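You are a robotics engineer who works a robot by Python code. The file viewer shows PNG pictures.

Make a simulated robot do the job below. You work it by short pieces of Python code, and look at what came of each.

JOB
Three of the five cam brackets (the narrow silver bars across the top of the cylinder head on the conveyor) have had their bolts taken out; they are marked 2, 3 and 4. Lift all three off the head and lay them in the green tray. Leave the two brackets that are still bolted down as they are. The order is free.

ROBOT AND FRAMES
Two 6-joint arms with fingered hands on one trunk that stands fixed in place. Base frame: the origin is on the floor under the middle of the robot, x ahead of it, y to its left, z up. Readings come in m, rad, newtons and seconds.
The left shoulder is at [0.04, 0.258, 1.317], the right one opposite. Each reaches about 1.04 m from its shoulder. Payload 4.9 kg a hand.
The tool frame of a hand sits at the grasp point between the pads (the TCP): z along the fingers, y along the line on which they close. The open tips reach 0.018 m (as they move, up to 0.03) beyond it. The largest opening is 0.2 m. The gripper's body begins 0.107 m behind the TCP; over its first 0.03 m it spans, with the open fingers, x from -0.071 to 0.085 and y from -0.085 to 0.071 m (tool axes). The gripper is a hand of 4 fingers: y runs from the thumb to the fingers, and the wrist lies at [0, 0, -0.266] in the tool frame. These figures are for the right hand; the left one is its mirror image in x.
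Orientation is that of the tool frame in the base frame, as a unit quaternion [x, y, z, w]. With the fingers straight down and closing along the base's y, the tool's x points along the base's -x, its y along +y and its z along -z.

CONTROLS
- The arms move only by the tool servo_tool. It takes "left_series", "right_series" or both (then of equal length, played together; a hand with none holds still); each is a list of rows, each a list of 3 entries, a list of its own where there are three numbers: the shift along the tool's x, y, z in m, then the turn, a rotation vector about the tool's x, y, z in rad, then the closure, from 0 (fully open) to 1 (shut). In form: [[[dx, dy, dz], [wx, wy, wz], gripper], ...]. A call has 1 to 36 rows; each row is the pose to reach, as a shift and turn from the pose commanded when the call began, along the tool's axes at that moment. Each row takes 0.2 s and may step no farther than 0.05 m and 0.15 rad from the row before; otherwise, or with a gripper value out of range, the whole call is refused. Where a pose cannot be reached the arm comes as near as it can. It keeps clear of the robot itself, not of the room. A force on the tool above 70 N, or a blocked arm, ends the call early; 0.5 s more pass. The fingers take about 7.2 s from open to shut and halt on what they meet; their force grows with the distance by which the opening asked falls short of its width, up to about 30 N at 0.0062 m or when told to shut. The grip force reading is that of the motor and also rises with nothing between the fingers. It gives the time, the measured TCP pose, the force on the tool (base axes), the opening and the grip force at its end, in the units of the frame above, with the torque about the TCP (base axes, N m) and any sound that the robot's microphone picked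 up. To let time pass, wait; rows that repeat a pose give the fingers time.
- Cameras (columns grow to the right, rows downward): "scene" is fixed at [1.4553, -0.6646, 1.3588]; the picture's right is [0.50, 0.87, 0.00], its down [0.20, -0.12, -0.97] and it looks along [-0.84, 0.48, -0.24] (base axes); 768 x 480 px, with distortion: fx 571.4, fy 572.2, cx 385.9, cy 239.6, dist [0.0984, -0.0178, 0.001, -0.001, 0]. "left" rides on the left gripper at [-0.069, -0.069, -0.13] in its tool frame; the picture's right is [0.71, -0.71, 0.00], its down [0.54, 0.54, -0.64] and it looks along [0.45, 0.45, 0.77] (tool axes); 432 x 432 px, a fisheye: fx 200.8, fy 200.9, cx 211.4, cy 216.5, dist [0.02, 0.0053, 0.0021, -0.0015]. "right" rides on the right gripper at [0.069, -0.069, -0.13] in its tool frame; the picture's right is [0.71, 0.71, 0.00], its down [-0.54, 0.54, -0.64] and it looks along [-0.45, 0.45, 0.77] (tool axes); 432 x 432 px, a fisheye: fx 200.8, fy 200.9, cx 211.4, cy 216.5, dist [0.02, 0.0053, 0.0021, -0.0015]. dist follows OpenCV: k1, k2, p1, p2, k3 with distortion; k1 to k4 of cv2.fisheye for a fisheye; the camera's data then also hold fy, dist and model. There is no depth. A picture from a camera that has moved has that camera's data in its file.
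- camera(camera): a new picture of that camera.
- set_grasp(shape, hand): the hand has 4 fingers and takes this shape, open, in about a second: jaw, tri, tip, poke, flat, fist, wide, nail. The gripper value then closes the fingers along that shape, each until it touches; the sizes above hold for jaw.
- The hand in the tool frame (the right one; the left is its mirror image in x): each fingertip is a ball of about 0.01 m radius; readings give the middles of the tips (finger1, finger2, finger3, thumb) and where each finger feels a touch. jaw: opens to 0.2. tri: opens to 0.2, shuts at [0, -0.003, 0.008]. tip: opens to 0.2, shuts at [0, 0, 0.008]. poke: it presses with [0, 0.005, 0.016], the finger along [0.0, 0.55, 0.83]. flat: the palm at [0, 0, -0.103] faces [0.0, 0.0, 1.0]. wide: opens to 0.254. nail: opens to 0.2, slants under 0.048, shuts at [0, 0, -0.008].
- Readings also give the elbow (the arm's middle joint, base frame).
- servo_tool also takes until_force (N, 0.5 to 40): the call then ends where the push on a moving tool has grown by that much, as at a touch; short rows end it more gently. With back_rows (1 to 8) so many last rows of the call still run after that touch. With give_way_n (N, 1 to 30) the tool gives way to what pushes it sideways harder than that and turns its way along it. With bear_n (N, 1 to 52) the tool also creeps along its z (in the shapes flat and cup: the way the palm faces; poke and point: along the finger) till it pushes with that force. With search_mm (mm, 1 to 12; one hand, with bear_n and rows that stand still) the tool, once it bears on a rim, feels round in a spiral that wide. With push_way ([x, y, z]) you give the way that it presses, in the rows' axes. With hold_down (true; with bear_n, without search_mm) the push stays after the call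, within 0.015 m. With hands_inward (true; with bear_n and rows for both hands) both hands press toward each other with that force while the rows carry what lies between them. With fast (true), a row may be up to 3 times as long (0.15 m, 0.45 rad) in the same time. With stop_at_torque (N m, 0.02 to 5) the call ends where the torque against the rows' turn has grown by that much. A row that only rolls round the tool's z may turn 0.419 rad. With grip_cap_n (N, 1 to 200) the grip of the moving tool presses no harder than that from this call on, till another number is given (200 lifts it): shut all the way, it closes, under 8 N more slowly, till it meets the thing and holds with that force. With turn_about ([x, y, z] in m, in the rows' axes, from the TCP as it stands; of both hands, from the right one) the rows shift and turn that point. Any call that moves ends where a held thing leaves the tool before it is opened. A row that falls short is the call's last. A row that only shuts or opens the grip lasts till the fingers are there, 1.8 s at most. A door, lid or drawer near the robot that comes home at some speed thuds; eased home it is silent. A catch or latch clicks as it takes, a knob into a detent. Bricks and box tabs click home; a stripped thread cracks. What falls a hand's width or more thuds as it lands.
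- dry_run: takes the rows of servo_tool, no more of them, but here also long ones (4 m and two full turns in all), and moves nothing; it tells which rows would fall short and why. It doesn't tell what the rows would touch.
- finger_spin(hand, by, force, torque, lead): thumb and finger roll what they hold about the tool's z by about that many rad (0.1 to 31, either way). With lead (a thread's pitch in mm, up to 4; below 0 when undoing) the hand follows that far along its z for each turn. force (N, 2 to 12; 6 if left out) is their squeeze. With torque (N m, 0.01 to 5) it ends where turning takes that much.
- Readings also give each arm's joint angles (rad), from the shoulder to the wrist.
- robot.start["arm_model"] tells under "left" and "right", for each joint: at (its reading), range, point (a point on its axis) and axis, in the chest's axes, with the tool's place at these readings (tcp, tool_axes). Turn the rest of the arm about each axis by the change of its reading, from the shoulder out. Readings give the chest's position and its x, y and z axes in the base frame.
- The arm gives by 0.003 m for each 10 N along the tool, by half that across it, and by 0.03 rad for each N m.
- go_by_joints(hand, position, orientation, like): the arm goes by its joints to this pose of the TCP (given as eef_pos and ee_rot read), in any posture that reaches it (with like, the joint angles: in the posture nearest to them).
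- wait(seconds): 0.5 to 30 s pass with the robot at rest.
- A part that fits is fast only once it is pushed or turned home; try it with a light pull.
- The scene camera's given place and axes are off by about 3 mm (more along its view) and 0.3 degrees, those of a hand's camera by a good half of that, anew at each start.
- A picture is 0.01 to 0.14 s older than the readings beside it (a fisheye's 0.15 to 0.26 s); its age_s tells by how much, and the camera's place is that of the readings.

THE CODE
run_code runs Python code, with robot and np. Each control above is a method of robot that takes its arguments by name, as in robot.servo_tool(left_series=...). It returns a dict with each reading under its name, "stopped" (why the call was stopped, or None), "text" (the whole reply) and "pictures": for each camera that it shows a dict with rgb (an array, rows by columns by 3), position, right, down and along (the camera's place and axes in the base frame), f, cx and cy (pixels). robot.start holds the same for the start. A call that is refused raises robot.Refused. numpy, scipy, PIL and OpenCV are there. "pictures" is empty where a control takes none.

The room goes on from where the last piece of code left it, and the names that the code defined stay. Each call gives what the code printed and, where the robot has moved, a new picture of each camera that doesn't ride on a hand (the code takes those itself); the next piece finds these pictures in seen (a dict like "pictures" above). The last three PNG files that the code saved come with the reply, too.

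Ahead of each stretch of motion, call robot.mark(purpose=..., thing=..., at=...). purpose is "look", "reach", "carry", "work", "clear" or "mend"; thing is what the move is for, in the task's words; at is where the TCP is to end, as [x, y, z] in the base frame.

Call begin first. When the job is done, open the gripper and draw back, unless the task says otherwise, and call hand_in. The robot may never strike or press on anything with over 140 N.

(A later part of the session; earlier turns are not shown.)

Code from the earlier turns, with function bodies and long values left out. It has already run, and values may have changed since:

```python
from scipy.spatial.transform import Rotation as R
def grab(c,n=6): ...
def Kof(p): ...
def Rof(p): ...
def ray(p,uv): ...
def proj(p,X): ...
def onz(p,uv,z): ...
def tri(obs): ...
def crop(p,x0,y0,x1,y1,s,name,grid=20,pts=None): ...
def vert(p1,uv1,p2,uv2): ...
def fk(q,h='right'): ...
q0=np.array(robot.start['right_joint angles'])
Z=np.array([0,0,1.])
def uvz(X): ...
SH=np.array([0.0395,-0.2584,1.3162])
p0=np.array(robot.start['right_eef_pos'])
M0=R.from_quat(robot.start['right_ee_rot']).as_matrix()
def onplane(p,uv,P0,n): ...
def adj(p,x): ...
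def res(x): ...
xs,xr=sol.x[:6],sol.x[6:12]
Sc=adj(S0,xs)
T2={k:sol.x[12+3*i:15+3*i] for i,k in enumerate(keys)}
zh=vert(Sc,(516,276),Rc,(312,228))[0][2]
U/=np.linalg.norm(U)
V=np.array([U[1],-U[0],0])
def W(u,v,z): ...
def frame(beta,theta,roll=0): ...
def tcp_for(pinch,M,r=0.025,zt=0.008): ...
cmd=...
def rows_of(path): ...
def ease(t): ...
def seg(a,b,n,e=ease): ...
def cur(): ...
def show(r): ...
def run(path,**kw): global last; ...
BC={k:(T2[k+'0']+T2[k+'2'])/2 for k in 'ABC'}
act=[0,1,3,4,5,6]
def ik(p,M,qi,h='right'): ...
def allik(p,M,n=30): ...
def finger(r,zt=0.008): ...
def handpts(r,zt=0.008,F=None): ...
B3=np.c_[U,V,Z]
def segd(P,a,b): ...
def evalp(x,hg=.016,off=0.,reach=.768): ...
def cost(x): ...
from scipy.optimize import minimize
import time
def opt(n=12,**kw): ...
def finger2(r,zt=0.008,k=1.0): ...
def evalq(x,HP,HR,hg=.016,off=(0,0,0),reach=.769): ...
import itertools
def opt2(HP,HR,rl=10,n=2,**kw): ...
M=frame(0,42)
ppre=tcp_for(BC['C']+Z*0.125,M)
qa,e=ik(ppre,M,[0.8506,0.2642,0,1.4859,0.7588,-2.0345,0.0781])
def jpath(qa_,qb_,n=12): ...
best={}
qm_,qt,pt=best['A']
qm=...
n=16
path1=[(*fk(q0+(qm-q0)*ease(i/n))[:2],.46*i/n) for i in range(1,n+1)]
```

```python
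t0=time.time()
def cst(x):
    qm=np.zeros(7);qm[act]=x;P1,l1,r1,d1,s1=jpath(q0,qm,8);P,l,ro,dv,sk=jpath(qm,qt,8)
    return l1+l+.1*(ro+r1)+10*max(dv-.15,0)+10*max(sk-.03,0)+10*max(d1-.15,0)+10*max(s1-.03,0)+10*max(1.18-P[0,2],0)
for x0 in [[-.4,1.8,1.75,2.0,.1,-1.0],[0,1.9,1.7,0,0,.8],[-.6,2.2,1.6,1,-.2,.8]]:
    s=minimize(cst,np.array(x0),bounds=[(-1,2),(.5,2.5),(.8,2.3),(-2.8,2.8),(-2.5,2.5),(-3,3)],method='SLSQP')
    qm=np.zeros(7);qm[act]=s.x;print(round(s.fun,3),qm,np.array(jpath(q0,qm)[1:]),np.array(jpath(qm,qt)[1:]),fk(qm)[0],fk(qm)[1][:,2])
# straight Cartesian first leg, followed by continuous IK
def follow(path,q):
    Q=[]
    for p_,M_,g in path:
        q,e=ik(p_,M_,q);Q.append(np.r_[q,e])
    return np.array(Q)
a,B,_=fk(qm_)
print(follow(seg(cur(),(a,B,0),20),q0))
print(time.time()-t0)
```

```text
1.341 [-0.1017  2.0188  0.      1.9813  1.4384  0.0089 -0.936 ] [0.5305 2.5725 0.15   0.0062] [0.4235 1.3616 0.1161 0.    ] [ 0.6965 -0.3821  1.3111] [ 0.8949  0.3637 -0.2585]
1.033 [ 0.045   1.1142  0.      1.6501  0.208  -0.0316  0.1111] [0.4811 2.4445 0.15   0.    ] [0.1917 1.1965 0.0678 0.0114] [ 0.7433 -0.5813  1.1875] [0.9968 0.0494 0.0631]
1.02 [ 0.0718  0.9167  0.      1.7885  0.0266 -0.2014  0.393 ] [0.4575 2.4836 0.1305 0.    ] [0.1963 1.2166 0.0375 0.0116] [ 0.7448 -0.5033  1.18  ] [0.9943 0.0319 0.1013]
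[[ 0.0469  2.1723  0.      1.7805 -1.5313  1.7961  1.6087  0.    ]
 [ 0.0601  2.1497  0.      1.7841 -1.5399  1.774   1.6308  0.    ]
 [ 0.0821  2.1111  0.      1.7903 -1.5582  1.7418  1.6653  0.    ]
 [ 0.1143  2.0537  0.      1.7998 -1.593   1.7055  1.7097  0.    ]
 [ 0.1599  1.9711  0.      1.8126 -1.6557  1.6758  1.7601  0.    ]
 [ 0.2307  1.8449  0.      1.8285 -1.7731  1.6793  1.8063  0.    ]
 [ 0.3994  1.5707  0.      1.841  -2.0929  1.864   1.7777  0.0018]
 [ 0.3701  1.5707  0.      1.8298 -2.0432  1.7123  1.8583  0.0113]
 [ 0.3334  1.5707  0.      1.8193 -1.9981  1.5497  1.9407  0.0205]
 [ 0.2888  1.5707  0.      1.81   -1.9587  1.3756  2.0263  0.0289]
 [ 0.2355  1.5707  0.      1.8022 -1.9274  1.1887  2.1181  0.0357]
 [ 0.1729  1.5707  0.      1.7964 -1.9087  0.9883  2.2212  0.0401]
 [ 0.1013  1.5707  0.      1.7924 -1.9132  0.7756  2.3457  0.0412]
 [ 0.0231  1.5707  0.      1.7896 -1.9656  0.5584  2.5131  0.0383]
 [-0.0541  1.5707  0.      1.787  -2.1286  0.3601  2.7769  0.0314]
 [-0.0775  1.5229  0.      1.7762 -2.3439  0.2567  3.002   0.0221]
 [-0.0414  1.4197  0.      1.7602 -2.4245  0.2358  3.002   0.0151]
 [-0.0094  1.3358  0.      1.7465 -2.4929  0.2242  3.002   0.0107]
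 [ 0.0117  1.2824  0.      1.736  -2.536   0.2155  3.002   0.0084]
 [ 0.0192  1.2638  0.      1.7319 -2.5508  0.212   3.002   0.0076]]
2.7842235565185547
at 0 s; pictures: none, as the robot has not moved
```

```python
OT=np.array([[.11,0,.008],[0,.11,.008],[-.11,0,.008],[0,-.11,.008]])
def lowest(qa_,qb_,n=8):
    return min((OT@B.T+a)[:,2].min()-.01 for a,B,_ in [fk(qa_+(qb_-qa_)*t) for t in np.linspace(0,1,n+1)])
plan={}
for k in 'ABC':
    pt=tcp_for(BC[k]+Z*0.11,M);qt,e=ik(pt,M,qa)
    def cst(x):
        qm=np.zeros(7);qm[act]=x;P1,l1,r1,d1,s1=jpath(q0,qm,8);a,B,_=fk(qm)
        return l1+np.linalg.norm(a-pt)+.1*(r1+R.from_matrix(B.T@M).magnitude())+10*max(d1-.16,0)+10*max(s1-.02,0)+10*max(1.11-lowest(q0,qm),0)
    s=minimize(cst,np.array([0.1,0.9,1.8,0.03,-0.5,0.39]),bounds=[(-1,2),(.2,1.1),(.8,2.3),(-2.8,2.8),(-2.5,-.5),(-3,3)],method='SLSQP')
    qm=np.zeros(7);qm[act]=s.x;a,B,pp=fk(qm);plan[k]=(qm,pt)
    print(k,round(s.fun,3),qm,np.array(jpath(q0,qm)[1:]),a,B[:,2],lowest(q0,qm),pp[3])
    print(follow(seg((a,B,0),(pt,M,0),8),qm))
```

```text
A 0.919 [ 0.1648  0.9523  0.      1.6442 -0.4623 -0.5     0.4005] [0.4881 2.5871 0.1458 0.    ] [ 0.7443 -0.6619  1.2192] [ 0.9142 -0.3633  0.1793] 1.1100005452648063 [ 0.1073 -0.5624  1.1081]
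[[ 0.1655  0.9666  0.      1.6638 -0.3204 -0.5342  0.313   0.    ]
 [ 0.1809  0.9961  0.      1.7033  0.0012 -0.64    0.1386  0.    ]
 [ 0.2361  1.0099  0.      1.7285  0.3609 -0.8185 -0.0188  0.    ]
 [ 0.3423  0.9799  0.      1.7138  0.6724 -1.0618 -0.1182  0.    ]
 [ 0.4783  0.9139  0.      1.6536  0.8968 -1.335  -0.147   0.    ]
 [ 0.6076  0.844   0.      1.5655  1.0411 -1.5775 -0.1267  0.    ]
 [ 0.7007  0.7942  0.      1.4839  1.1233 -1.742  -0.0943  0.    ]
 [ 0.7362  0.7759  0.      1.4486  1.1512 -1.8018 -0.0793  0.    ]]
B 0.921 [ 0.0822  1.087   0.      1.8888  0.3142 -0.5     0.4398] [0.5141 2.5605 0.1611 0.    ] [ 0.7347 -0.5217  1.2111] [ 0.9976 -0.0582 -0.0368] 1.109999955751131 [ 0.0864 -0.5887  1.1459]
[[ 0.1044  1.0772  0.      1.8892  0.4145 -0.5497  0.36    0.    ]
 [ 0.1729  1.0358  0.      1.8835  0.623  -0.7027  0.2025  0.    ]
 [ 0.2865  0.9493  0.      1.8585  0.8092 -0.9547  0.0788  0.    ]
 [ 0.426   0.8311  0.      1.805   0.9224 -1.2583  0.0221  0.    ]
 [ 0.5641  0.7116  0.      1.7246  0.9729 -1.545   0.0112  0.    ]
 [ 0.6795  0.6151  0.      1.6321  0.9848 -1.766   0.0195  0.    ]
 [ 0.7581  0.5532  0.      1.5537  0.9797 -1.9021  0.0297  0.    ]
 [ 0.7875  0.5313  0.      1.521   0.9752 -1.9489  0.0338  0.    ]]
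C 0.957 [ 0.0552  1.1     0.      1.9485  0.4836 -0.5     0.1023] [0.518  2.5924 0.1589 0.    ] [ 0.7244 -0.4768  1.199 ] [ 0.9952  0.0398 -0.0889] 1.110001269310287 [ 0.0816 -0.591   1.149 ]
[[ 0.0947  1.0555  0.      1.9498  0.576  -0.5812  0.025   0.    ]
 [ 0.1977  0.9364  0.      1.9451  0.7203 -0.806  -0.0783  0.    ]
 [ 0.3374  0.7711  0.      1.9177  0.804  -1.1175 -0.1112  0.    ]
 [ 0.4857  0.5979  0.      1.8555  0.8247 -1.4352 -0.0885  0.    ]
 [ 0.6223  0.4511  0.      1.7604  0.8076 -1.6969 -0.0398  0.    ]
 [ 0.7348  0.3472  0.      1.65    0.7784 -1.8783  0.0135  0.    ]
 [ 0.8126  0.2868  0.      1.5558  0.7546 -1.9821  0.0551  0.    ]
 [ 0.8422  0.2666  0.      1.5164  0.7454 -2.0164  0.0715  0.    ]]
at 0 s; pictures: none, as the robot has not moved
```

```python
qm,ppre=plan['C'];a,B,_=fk(qm);B=R.from_matrix(B).as_matrix()
robot.mark(purpose='reach',thing='loose cam bracket nearest the tray',at=ppre.tolist())
try:
    r=robot.go_by_joints(hand='right',position=a.tolist(),orientation=R.from_matrix(B).as_quat().tolist(),like=qm.tolist());show(r);last=r
    cmd['p'],cmd['M']=a,B
    R1=grab('right',4);crop(R1,0,0,432,432,2,'a.png',grid=40)
    path=seg(cur(),(ppre,M,.6),22);print(robot.dry_run(right_series=rows_of(path))['text'])
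except robot.Refused as ex: print('refused',ex)
```

```text
time_s: 7.5
right_eef_pos: [0.7241, -0.4756, 1.2]
right_ee_rot: [0.266, 0.689, 0.267, 0.619]
right_ft_force: [0.0, 0.3, -1.0]
right_torque: [-0.02, 0.0, 0.0]
right_grip_width: 0.2001
right_finger_force: 0.1
right_shape: jaw
right_fingertips: [[0.1085, 0.0003, 0.0077], [0.0, 0.1093, 0.0085], [-0.1095, 0.0, 0.008], [0.0002, -0.11, 0.0086]]
right_joint angles: [-0.492, 2.039, 0.0, 1.95, 2.286, 0.745, -1.515]
right_elbow: [0.149, -0.5925, 1.4504]
right hand would fall short: row 10, 11, 12, 13, 14, 15, 16, 17, 18, 19, 20, 21, 22 (row 10: joint 4 at its end (1 is at the shoulder); short by 0.004 m and 0.052 rad; another posture of the arm reaches the last pose)
right fingertips at the last pose, as now bent (base frame): [[0.775, -0.332, 1.106], [0.885, -0.365, 1.209], [0.841, -0.513, 1.209], [0.731, -0.481, 1.106]]
at 8 s; pictures: scene, a.png
```

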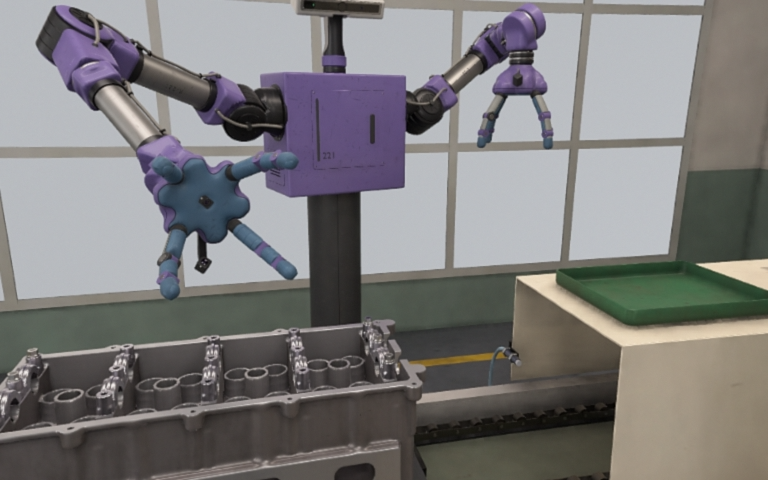

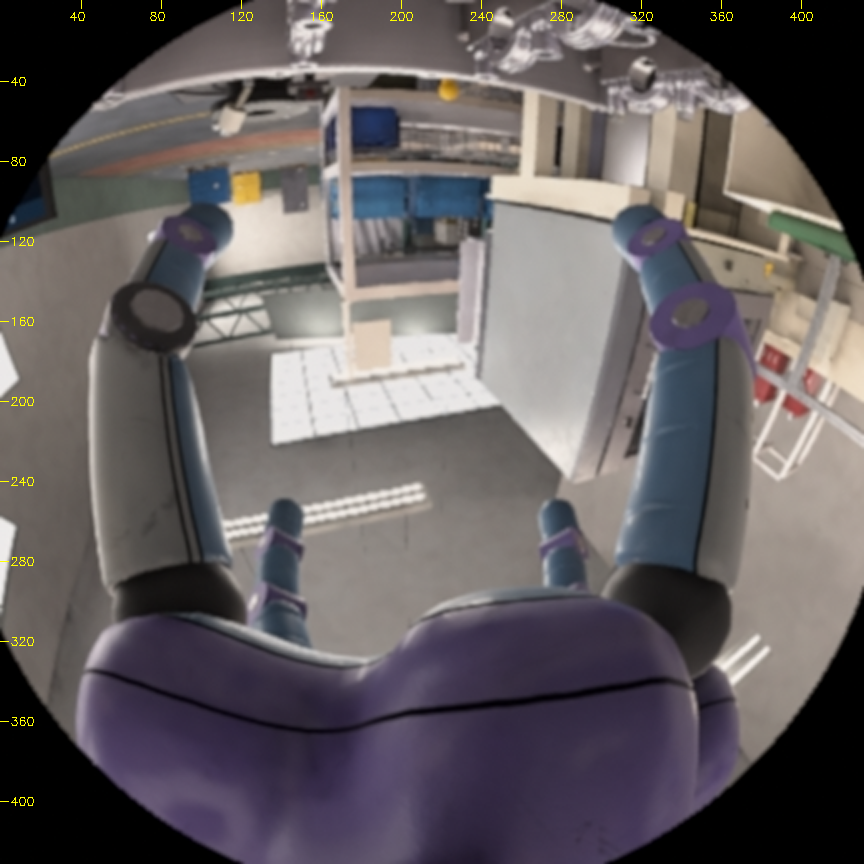

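```python
q1=np.array(last['right_joint angles']);S1=grab('scene',6);st1=last
for nm,pp in [('C',BC['C']+Z*.11),('BC',(BC['C']+BC['B'])/2+Z*.11),('B',BC['B']+Z*.11)]:
    pt=tcp_for(pp,M);print(nm,pt)
    for q in allik(pt,M,40): print('   ',q,np.array(jpath(q1,q)[1:]),round(lowest(q1,q,16),3))
crop(R1,340,40,432,150,9,'a.png',grid=10,pts=proj(adj(R1,xr),[onz(Sc,uv,zh) for uv in [(516,276),(621,346),(554,282),(627,326)]]))
```

```text
C [ 0.8029 -0.4211  1.1636]
    [0.8422 0.2665 0.     1.5161 2.5459 2.0159 1.8722] [0.887  6.1364 0.34   0.0303] 1.034
    [ 0.8422  0.2666  0.      1.5164  0.7454 -2.0164  0.0715] [0.2586 1.1605 0.0715 0.037 ] 1.041
BC [ 0.7877 -0.4726  1.1635]
    [0.8147 0.3987 0.     1.5283 2.6895 1.9954 1.8838] [0.842  6.1422 0.3463 0.0196] 1.043
    [ 0.8147  0.3989  0.      1.5286  0.8669 -1.9958  0.0611] [0.2153 1.1596 0.0541 0.0262] 1.055
B [ 0.7725 -0.5241  1.1633]
    [0.7875 0.5311 0.     1.5207 2.8467 1.9485 1.9055] [0.8036 6.1488 0.3405 0.0135] 1.052
    [ 0.7875  0.5313  0.      1.521   0.9752 -1.9489  0.0338] [0.1926 1.1479 0.0388 0.015 ] 1.067
at 8 s; pictures: a.png
```

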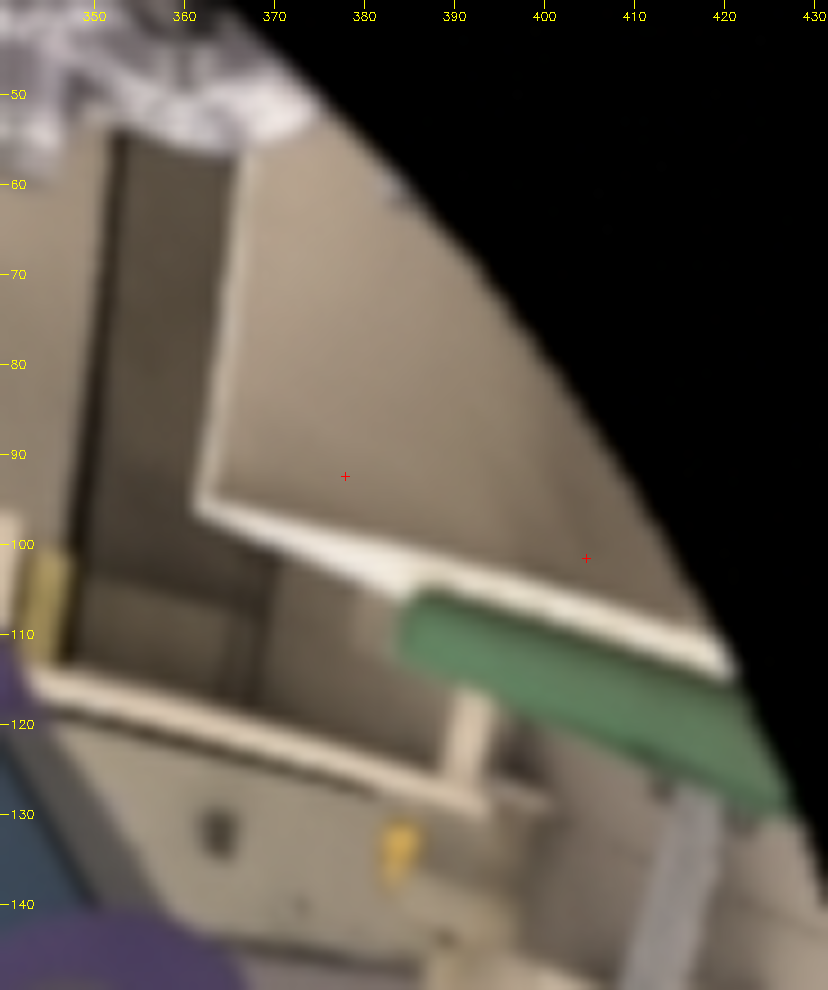

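```python
R1c=adj(R1,xr)
X,e=tri([(Sc,(621,346)),(R1c,(361.5,96))]);print(X,uvz(X),e)
zh=X[2]
for uv in [(516,276),(621,346)]: print('hood',onz(Sc,uv,zh),uvz(onz(Sc,uv,zh)))
for uv in [(554,282),(627,326),(684,272)]: print('tray bottom',onz(Sc,uv,zh),uvz(onz(Sc,uv,zh)),proj(R1c,onz(Sc,uv,zh)))
for uv in [(554,268.5),(628,310),(685,260),(768,290),(768,299)]: print('tray top',uvz(onz(Sc,uv,zh+.021)),proj(R1c,onz(Sc,uv,zh+.021)))
```

```text
[ 1.032  -0.0921  1.0625] [0.2026 1.0161 1.0625] [array([ 0.2, -1.5]), array([-0.2, -0.7])]
hood [ 0.7638 -0.0136  1.0625] [0.2023 0.7367 1.0625]
hood [ 1.0349 -0.0961  1.0625] [0.1996 1.02   1.0625]
tray bottom [0.8179 0.0181 1.0625] [0.248  0.7796 1.0625] [[455.5691 127.2053]]
tray bottom [ 0.9968 -0.0365  1.0625] [0.246  0.9666 1.0625] [[385.2574 102.4876]]
tray bottom [0.8822 0.2522 1.0625] [0.4908 0.7753 1.0625] [[464.5646 139.3747]]
tray top [0.2498 0.7736 1.0835] [[455.5222 137.8313]]
tray top [0.2473 0.9637 1.0835] [[384.8935 110.7186]]
tray top [0.4905 0.7743 1.0835] [[462.8508 146.0849]]
tray top [0.49   0.9322 1.0835] [[420.3798 126.7177]]
tray top [0.4577 0.9636 1.0835] [[409.6055 122.238 ]]
at 8 s; pictures: none, as the robot has not moved
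```

```python
M=frame(0,45);ppre=tcp_for(BC['C']+Z*.16-V*.02,M);qt,e=ik(ppre,M,qa);print(qt,np.array(jpath(q1,qt)[1:]),lowest(q1,qt,16))
assert lowest(q1,qt,16)>1.07
robot.mark(purpose='reach',thing='loose cam bracket nearest the tray',at=ppre.tolist())
try:
    r=robot.go_by_joints(hand='right',position=ppre.tolist(),orientation=R.from_matrix(M).as_quat().tolist(),like=qt.tolist());show(r);last=r
    cmd['p'],cmd['M']=ppre,M
    R2=grab('right',6);S2=grab('scene',6);st2=r;crop(R2,0,0,432,432,2,'a.png',grid=40)
    crop(R2,70,10,350,140,5,'b.png',pts=proj(adj(R2,xr),list(T2.values())))
except robot.Refused as ex: print('refused',ex)
```

```text
[ 0.8615  0.2727  0.      1.6216  0.8036 -2.1258  0.1358] [0.2141 1.1903 0.0537 0.0413] 1.0698345601151213
Traceback (most recent call last):
  File "code23", line 3, in <module>
    assert lowest(q1,qt,16)>1.07
           ^^^^^^^^^^^^^^^^^^^^^
AssertionError
at 8 s; pictures: none, as the robot has not moved
```

```python
M=frame(0,45);ppre=tcp_for(BC['C']+Z*.175-V*.02-U*.02,M);qt,e=ik(ppre,M,qa);print(qt,np.array(jpath(q1,qt)[1:]),lowest(q1,qt,16))
print('camera low',min((B@np.array([.069,-.069,-.13])+a)[2] for a,B,_ in [fk(q1+(qt-q1)*t) for t in np.linspace(0,1,17)]))
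assert lowest(q1,qt,16)>1.07
robot.mark(purpose='reach',thing='loose cam bracket nearest the tray',at=ppre.tolist())
try:
    r=robot.go_by_joints(hand='right',position=ppre.tolist(),orientation=R.from_matrix(M).as_quat().tolist(),like=qt.tolist());show(r);last=r
    cmd['p'],cmd['M']=ppre,M
    R2=grab('right',6);S2=grab('scene',6);st2=r;crop(R2,0,0,432,432,2,'a.png',grid=40)
    crop(R2,70,10,350,140,5,'b.png',pts=proj(adj(R2,xr),list(T2.values())))
except robot.Refused as ex: print('refused',ex)
```

```text
[ 0.8829  0.3238  0.      1.6188  0.8712 -2.1539  0.1504] [0.1995 1.1934 0.0448 0.0272] 1.0831365246568179
camera low 1.113129254936526
refused it found no way there; nothing moved
at 8 s; pictures: scene
```

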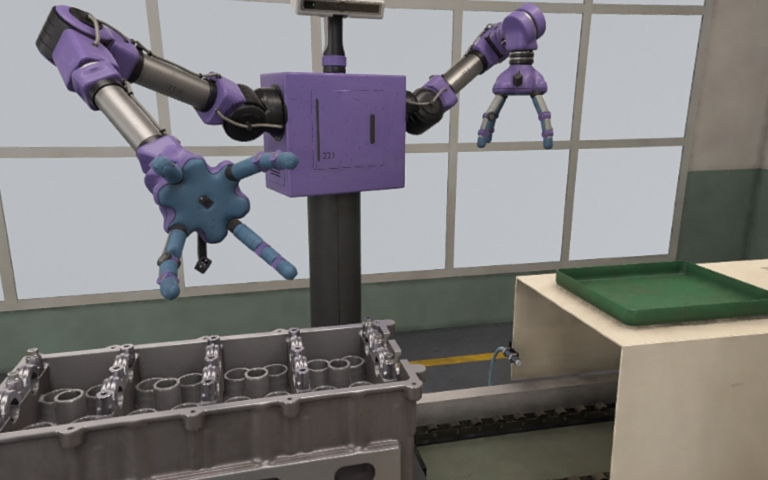

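```python
def dry(path):
    try: return robot.dry_run(right_series=rows_of(path))['text'].split('\n')[0]
    except robot.Refused as ex: return 'refused '+str(ex)
n=24
pj=[(*fk(q1+(qt-q1)*(i/n))[:2],0) for i in range(1,n+1)]
print('joint line:',dry(pj))
for nm,pp,b,t in [('C',BC['C']+Z*.175-V*.02-U*.02,0,45),('AB',BC['B']+Z*.12-U*.03,0,45),('A',BC['A']+Z*.12,0,45),('C60',BC['C']+Z*.15,0,60),('Cg',BC['C'],0,45),('tray',W(.32,.85,1.12),38,45),('mid',W(.1,.85,1.15),20,45)]:
    Mx=frame(b,t);px=tcp_for(pp,Mx);print(nm,dry([(px,Mx,0)]))
    for q in allik(px,Mx,25):print('    ',q)
```

```text
joint line: every row is in reach
C right hand would fall short: row 1 (row 1: joint 4 at its end (1 is at the shoulder); short by 0.049 m and 0.524 rad; another posture of the arm reaches the last pose)
     [0.8829 0.3237 0.     1.6185 2.5156 2.1535 1.7949]
     [ 0.8829  0.3238  0.      1.6188  0.8712 -2.1539  0.1504]
AB right hand would fall short: row 1 (row 1: joint 4 at its end (1 is at the shoulder); short by 0.057 m and 0.506 rad; another posture of the arm reaches the last pose)
     [ 0.7459  0.6238  0.      1.5526  1.0149 -1.8617  0.0073]
     [-0.5793  2.5183  0.      1.5524  1.9295 -0.354   0.1611]
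A right hand would fall short: row 1 (row 1: joint 4 at its end (1 is at the shoulder); short by 0.105 m and 0.524 rad; another posture of the arm reaches the last pose)
     [-0.5299  2.3356  0.      1.494  -1.345   0.4133  2.85  ]
     [ 0.702   0.8063  0.      1.4939  1.1442 -1.7394 -0.0772]
     [-0.53    2.3359  0.      1.4937  2.0067 -0.4135 -0.0835]
C60 right hand would fall short: row 1 (row 1: joint 4 at its end (1 is at the shoulder); short by 0.045 m and 0.279 rad; another posture of the arm reaches the last pose)
     [0.6833 0.2901 0.     1.7455 2.6548 1.6919 2.0809]
     [ 0.6833  0.2903  0.      1.7458  0.5417 -1.6923 -0.0324]
Cg right hand would fall short: row 1 (row 1: joint 2, 4 at its end (1 is at the shoulder); short by 0.085 m and 0.401 rad; another posture of the arm reaches the last pose)
     [0.6223 0.2672 0.     1.5489 2.6928 1.6905 2.0748]
     [ 0.6223  0.2674  0.      1.5493  0.5785 -1.6909 -0.0397]
tray right hand would fall short: row 1 (row 1: joint 2 at its end (1 is at the shoulder); short by 0.471 m and 0.628 rad; another posture of the arm reaches the last pose)
     [ 1.1862 -0.3827  0.      0.7214  2.6664  1.3528  1.8992]
     [ 1.1861 -0.3827  0.      0.7218  0.2887 -1.3533 -0.4788]
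mid right hand would fall short: row 1 (row 1: joint 2 at its end (1 is at the shoulder); short by 0.26 m and 0.506 rad; another posture of the arm reaches the last pose)
     [ 0.9002 -0.2188  0.      1.3945  2.3922  1.83    1.7707]
     [ 0.9002 -0.2188  0.      1.3949  0.4038 -1.8305 -0.2179]
at 8 s; pictures: scene
```

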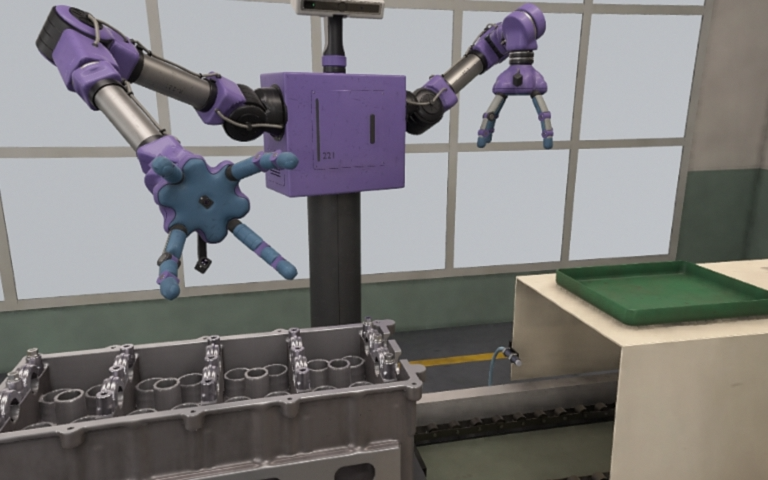

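```python
M=frame(0,45);ppre=tcp_for(BC['C']+Z*.125-V*.01,M);qt,e=ik(ppre,M,qa)
def jrows(n,e=lambda t:t,g1=.7):
    a0,B0,_=fk(q1);dp=cmd['p']-a0;dr=R.from_matrix(cmd['M']@B0.T).as_rotvec();o=[]
    for i in range(1,n+1):
        t=e(i/n);a,B,_=fk(q1+(qt-q1)*t);w=1-t**3
        o.append((a+dp*w,R.from_matrix(R.from_rotvec(dr*w).as_matrix()@B).as_matrix(),g1*i/n))
    return o
print(cmd['p']-fk(q1)[0],R.from_matrix(cmd['M']@fk(q1)[1].T).as_rotvec())
Mt=frame(38,45)
tail=[(tcp_for(BC['C'],M),M,.7),(tcp_for(BC['A'],M),M,.7),(ppre,M,.7),(tcp_for(W(.32,.85,1.12),Mt),Mt,.7),(tcp_for(W(.32,.85,1.08),Mt),Mt,.7)]
for n in [22,26,28,30]:
    print(n,dry(jrows(n)+tail),'|',dry(jrows(n,ease)+tail))
pj=jrows(28,ease)
print([round(((OT*[1-g*.9,1-g*.9,1])@B.T+a)[:,2].min()-.01,3) for a,B,g in pj])
print(min((B@np.array([.069,-.069,-.13])+a)[2] for a,B,g in pj))
```

```text
[ 0.0006 -0.0002  0.0001] [0.0001 0.0005 0.0001]
22 right hand would fall short: row 27 (row 27: the arm would meet the robot's body; short by 0.026 m and 0.0 rad; no clear posture reaches the last pose from here) | right hand would fall short: row 27 (row 27: the arm would meet the robot's body; short by 0.026 m and 0.0 rad; no clear posture reaches the last pose from here)
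26 right hand would fall short: row 31 (row 31: the arm would meet the robot's body; short by 0.026 m and 0.0 rad; no clear posture reaches the last pose from here) | right hand would fall short: row 31 (row 31: the arm would meet the robot's body; short by 0.026 m and 0.0 rad; no clear posture reaches the last pose from here)
28 right hand would fall short: row 33 (row 33: the arm would meet the robot's body; short by 0.026 m and 0.0 rad; no clear posture reaches the last pose from here) | right hand would fall short: row 33 (row 33: the arm would meet the robot's body; short by 0.026 m and 0.0 rad; no clear posture reaches the last pose from here)
30 right hand would fall short: row 35 (row 35: the arm would meet the robot's body; short by 0.026 m and 0.0 rad; no clear posture reaches the last pose from here) | right hand would fall short: row 35 (row 35: the arm would meet the robot's body; short by 0.026 m and 0.0 rad; no clear posture reaches the last pose from here)
[np.float64(1.113), np.float64(1.118), np.float64(1.124), np.float64(1.13), np.float64(1.136), np.float64(1.141), np.float64(1.145), np.float64(1.147), np.float64(1.147), np.float64(1.143), np.float64(1.137), np.float64(1.129), np.float64(1.119), np.float64(1.109), np.float64(1.1), np.float64(1.091), np.float64(1.085), np.float64(1.082), np.float64(1.082), np.float64(1.085), np.float64(1.091), np.float64(1.099), np.float64(1.108), np.float64(1.117), np.float64(1.127), np.float64(1.135), np.float64(1.14), np.float64(1.143)]
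1.1142591962457928
at 8 s; pictures: scene
```

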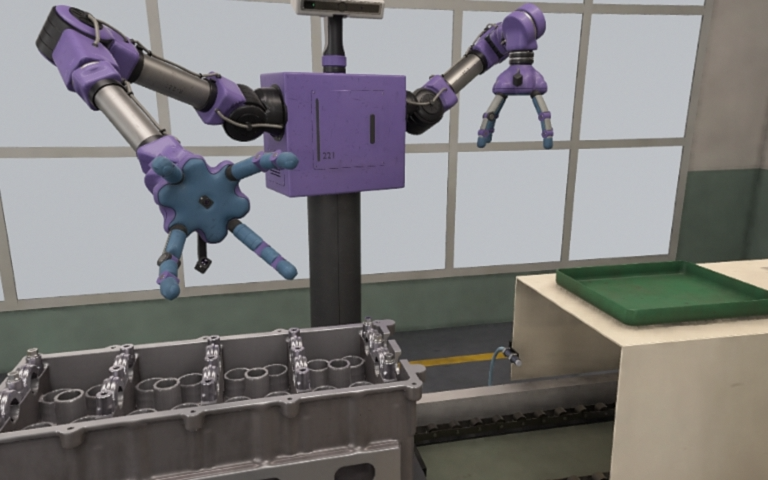

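```python
t0=time.time()
head=jrows(22)
def wr_ok(D,wy,wz,Mx):
    w=np.array([np.sqrt(D*D-wy*wy-wz*wz),wy,wz])+SH;px=w+Mx[:,2]*.266
    return dry(head+[(px+Z*.02-V*.03-U*.03,Mx,.7),(px,Mx,.7)]),px
for D in [.70,.74,.76,.768,.772]:
    lo,hi=.18,.32
    for i in range(6):
        mid=(lo+hi)/2;t,px=wr_ok(D,mid,-.025,Mt)
        if t.startswith('every'):lo=mid
        else:hi=mid;why=t
    print(D,round(lo,4),ik(px,Mt,[1.2,-.3,0,.6,.3,-1.3,-.5])[0],why[30:])
print(time.time()-t0)
```

```text
0.7 0.1844 [ 0.9683 -0.3163  0.      1.0494  0.3878 -1.4986 -0.5408] ow 23 (row 23: the arm would meet the robot's body; short by 0.004 m and 0.0 rad; another posture of the arm reaches the last pose)
0.74 0.2216 [ 1.1221 -0.33    0.      0.7613  0.3216 -1.323  -0.5472] ow 23 (row 23: the arm would meet the robot's body; short by 0.006 m and 0.017 rad; another posture of the arm reaches the last pose)
0.76 0.2434 [ 1.2385 -0.3398  0.      0.5449  0.2827 -1.1942 -0.5497] ow 23 (row 23: the arm would meet the robot's body; short by 0.015 m and 0.017 rad; another posture of the arm reaches the last pose)
0.768 0.2522 [ 1.3121 -0.3424  0.      0.4096  0.2671 -1.1149 -0.5557] ow 23 (row 23: the arm would meet the robot's body; short by 0.014 m and 0.017 rad; another posture of the arm reaches the last pose)
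0.772 0.2566 [ 1.374  -0.3428  0.      0.2964  0.2589 -1.0489 -0.5648] ow 23 (row 23: the arm would meet the robot's body; short by 0.006 m and 0.0 rad; another posture of the arm reaches the last pose)
11.371725797653198
at 8 s; pictures: scene
```

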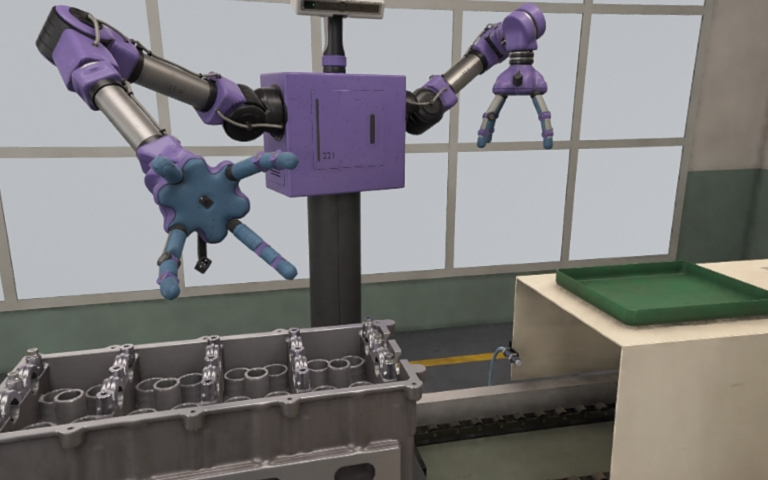

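```python
TR=dict(u0=.249,u1=.489,v0=.779,v1=.964,zf=1.065,zt=1.0845)
def evalq(x,HP,HR,hg=.016,off=(0,0,0),reach=.769):
    c=[];lim=[];prev=[]
    cs=np.array([[TR['u0'],TR['v0']],[TR['u1'],TR['v0']],[TR['u1'],TR['v1']],[TR['u0'],TR['v1']]])
    for i in range(3):
        u,v,b,t,ro=x[5*i:5*i+5];M=frame(b,t,ro);p=tcp_for(W(u,v,TR['zf']+hg+.008*abs(np.sin(np.radians(ro)))),M)
        w=p-M[:,2]*.266-SH;D=np.linalg.norm(w)
        lim+=[reach-D,.249+1.1*(D-.768)-w[1]]
        P=(HP@M.T+p)@B3;h=np.array([np.sin(np.radians(b)),np.cos(np.radians(b))]);ce=np.array([u,v])+off[i]*h;e=np.array([ce-.0625*h,ce+.0625*h])
        c+=list(np.array([e[:,0].min()-TR['u0'],TR['u1']-e[:,0].max(),e[:,1].min()-TR['v0'],TR['v1']-e[:,1].max()])-.008-.004)
        for j in (0,3):
            dw=segd(P[:,:2],cs[j],cs[(j+1)%4])
            c.append((np.hypot(dw,np.maximum(P[:,2]-TR['zt'],0))-HR).min())
        for a in prev:
            c.append((np.hypot(np.maximum(segd(P[:,:2],*a)-.008,0),np.maximum(P[:,2]-TR['zf']-.021,0))-HR).min())
            c.append(segd(np.linspace(e[0],e[1],9),*a).min()-.016)
        prev.append(e)
    return np.array(c),np.array(lim)
def opt2(HP,HR,rl=10,n=2,**kw):
    rs=np.random.RandomState(1);out=[];sc=np.tile([.01,.01,5,5,5],3)
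    base=np.array([[.305,.90,43,50,0],[.335,.868,45,48,0],[.365,.825,58,48,0]])
    for pm in list(itertools.permutations(range(3)))*n:
        x0=base[list(pm)].ravel()/sc+.5*rs.randn(15)
        s=minimize(lambda y:-y[-1],np.r_[x0,0],bounds=[(None,None),(None,None),(None,None),(5,11),(-rl/5,rl/5)]*3+[(None,None)],constraints={'type':'ineq','fun':lambda y:(lambda c,l:np.r_[c*100-y[-1],l*100])(*evalq(y[:15]*sc,HP,HR,**kw))},method='SLSQP',options=dict(maxiter=80))
        c,l=evalq(s.x[:15]*sc,HP,HR,**kw)
        if l.min()>-1e-3:out.append((c.min(),s.x[:15]*sc))
    return sorted(out,key=lambda a:-a[0])
for k in [1.0,1.9]:
    hp,hr=handpts(0,F=finger2(.028,k=k))
    for rl in [0.01,10]:
        for off in [0,.016,.046]:
            c,x=opt2(hp,hr,rl=rl,off=(off,)*3)[0];print(k,rl,off,round(c,4),np.round(x,3).tolist())
```

```text
1.0 0.01 0 -0.0055 [0.307, 0.895, 49.331, 48.671, -0.01, 0.297, 0.837, 42.021, 32.693, 0.01, 0.356, 0.821, 60.382, 41.806, 0.01]
1.0 0.01 0.016 -0.0035 [0.354, 0.829, 57.817, 42.444, 0.01, 0.307, 0.892, 37.522, 45.608, -0.01, 0.288, 0.831, 40.49, 30.138, 0.01]
1.0 0.01 0.046 0.0004 [0.347, 0.885, 53.443, 55.0, -0.01, 0.308, 0.867, 39.114, 40.387, -0.01, 0.297, 0.828, 53.588, 32.358, 0.01]
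1.0 10 0 0.0013 [0.374, 0.833, 49.689, 47.128, 10.0, 0.315, 0.905, 57.722, 52.064, -10.0, 0.316, 0.856, 35.953, 39.11, 4.519]
1.0 10 0.016 0.0033 [0.362, 0.832, 46.876, 43.833, 10.0, 0.308, 0.896, 56.069, 47.223, -10.0, 0.3, 0.839, 47.324, 33.45, -2.834]
1.0 10 0.046 0.0061 [0.353, 0.885, 55.905, 54.962, -6.804, 0.308, 0.882, 55.9, 43.008, -10.0, 0.343, 0.839, 50.376, 43.954, 10.0]
1.9 0.01 0 -0.0109 [0.313, 0.896, 41.568, 48.075, -0.01, 0.323, 0.877, 43.097, 48.798, -0.01, 0.37, 0.821, 62.62, 45.461, 0.01]
1.9 0.01 0.016 -0.0109 [0.313, 0.896, 41.568, 48.075, -0.01, 0.323, 0.877, 43.097, 48.798, -0.01, 0.37, 0.821, 62.62, 45.461, 0.01]
1.9 0.01 0.046 -0.0083 [0.36, 0.839, 57.145, 48.404, 0.004, 0.302, 0.882, 66.347, 55.0, 0.01, 0.326, 0.853, 50.072, 47.378, 0.002]
1.9 10 0 -0.0109 [0.312, 0.896, 41.49, 48.293, 2.005, 0.323, 0.877, 43.097, 48.798, -0.623, 0.372, 0.814, 59.483, 46.269, 5.191]
1.9 10 0.016 -0.0109 [0.312, 0.896, 41.49, 48.293, 2.005, 0.323, 0.877, 43.097, 48.798, -0.623, 0.372, 0.814, 59.483, 46.269, 5.191]
1.9 10 0.046 0.0055 [0.374, 0.856, 45.217, 51.101, 10.0, 0.316, 0.886, 56.108, 45.631, -10.0, 0.332, 0.843, 43.734, 40.026, 6.343]
at 8 s; pictures: none, as the robot has not moved
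```

```python
pj=jrows(28,ease,.72);print(dry(pj))
robot.mark(purpose='reach',thing='loose cam bracket nearest the tray',at=ppre.tolist())
st2=run(pj)
R2=grab('right',6);S2=grab('scene',6);crop(R2,0,0,432,432,2,'a.png',grid=40)
crop(R2,70,10,350,140,5,'b.png',pts=proj(adj(R2,xr),list(T2.values())))
```

```text
every row is in reach
time_s: 13.6
right_eef_pos: [0.792, -0.4173, 1.1772]
right_ee_rot: [0.471, 0.795, 0.096, 0.371]
right_ft_force: [0.0, 0.2, 0.1]
right_torque: [0.01, 0.02, 0.02]
right_grip_width: 0.0557
right_finger_force: 0.1
right_shape: jaw
right_fingertips: [[0.0311, -0.0002, 0.0055], [0.0002, 0.0313, 0.0063], [-0.0307, -0.0001, 0.0068], [-0.0002, -0.0352, 0.0057]]
right_joint angles: [0.808, 0.274, 0.0, 1.6, 0.744, -2.016, 0.084]
right_elbow: [0.3213, -0.3581, 1.094]
right joints allow a turn about the tool's z of: [2.793, -2.967]
stopped None err [-0.0004  0.0007 -0.0018] [ 0.0016 -0.0014  0.0024]
at 14 s; pictures: scene, a.png, b.png
```

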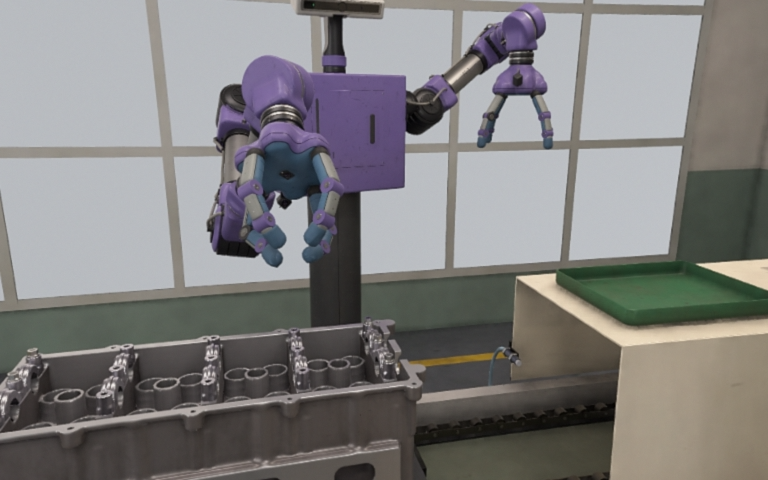

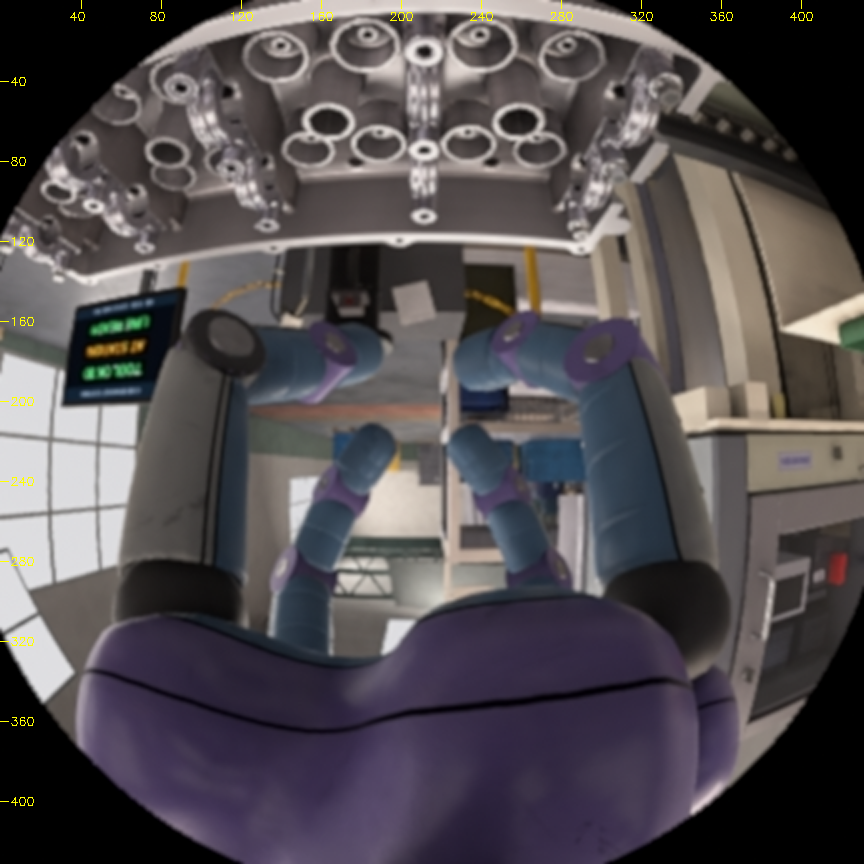

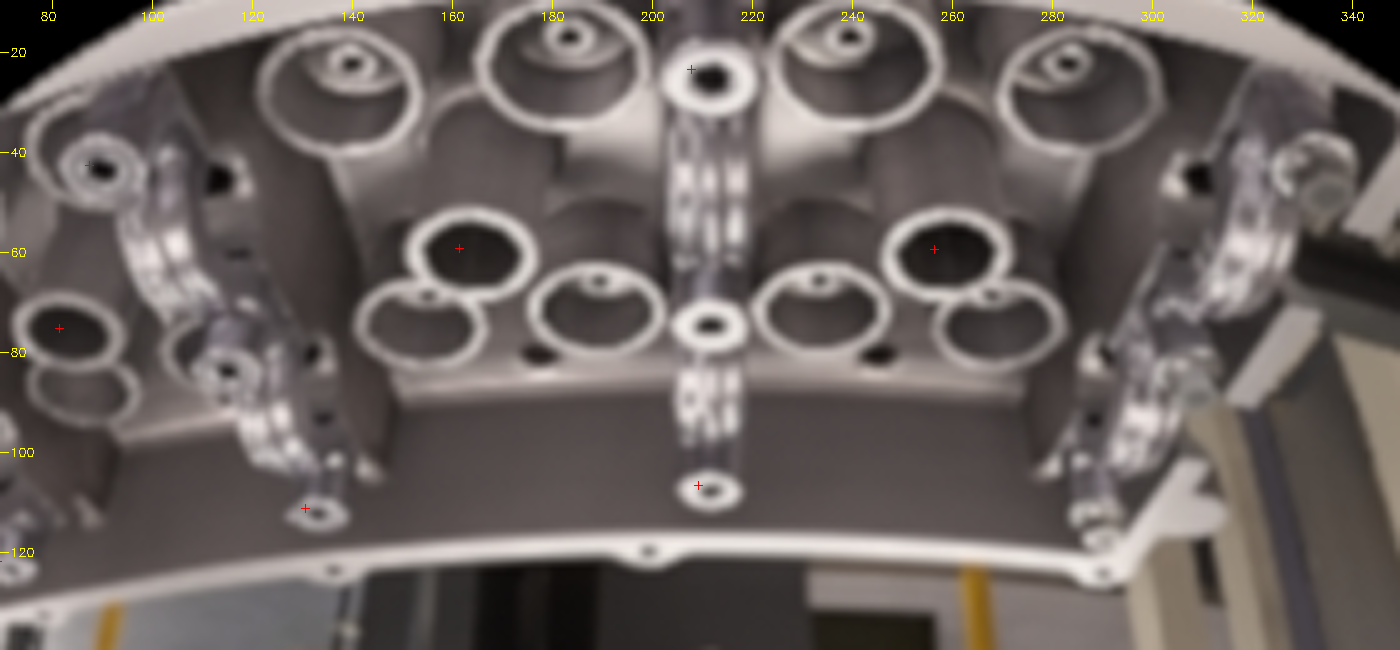

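```python
def pose(st): return np.array(st['right_eef_pos']),R.from_quat(st['right_ee_rot']).as_matrix()
def tipsof(st):
    p,Mx=pose(st);return np.array(st['right_fingertips'])@Mx.T+p
crop(S2,230,130,360,280,7,'a.png',grid=10,pts=proj(Sc,tipsof(st2)))
crop(R2,20,10,160,135,9,'b.png',grid=10)
crop(R2,90,140,330,310,5,'c.png',grid=10,pts=proj(adj(R2,xr),tipsof(st2)))
print(robot.camera(camera='right')['text'])
```

```text
taken
at 14 s; pictures: a.png, b.png, c.png
```

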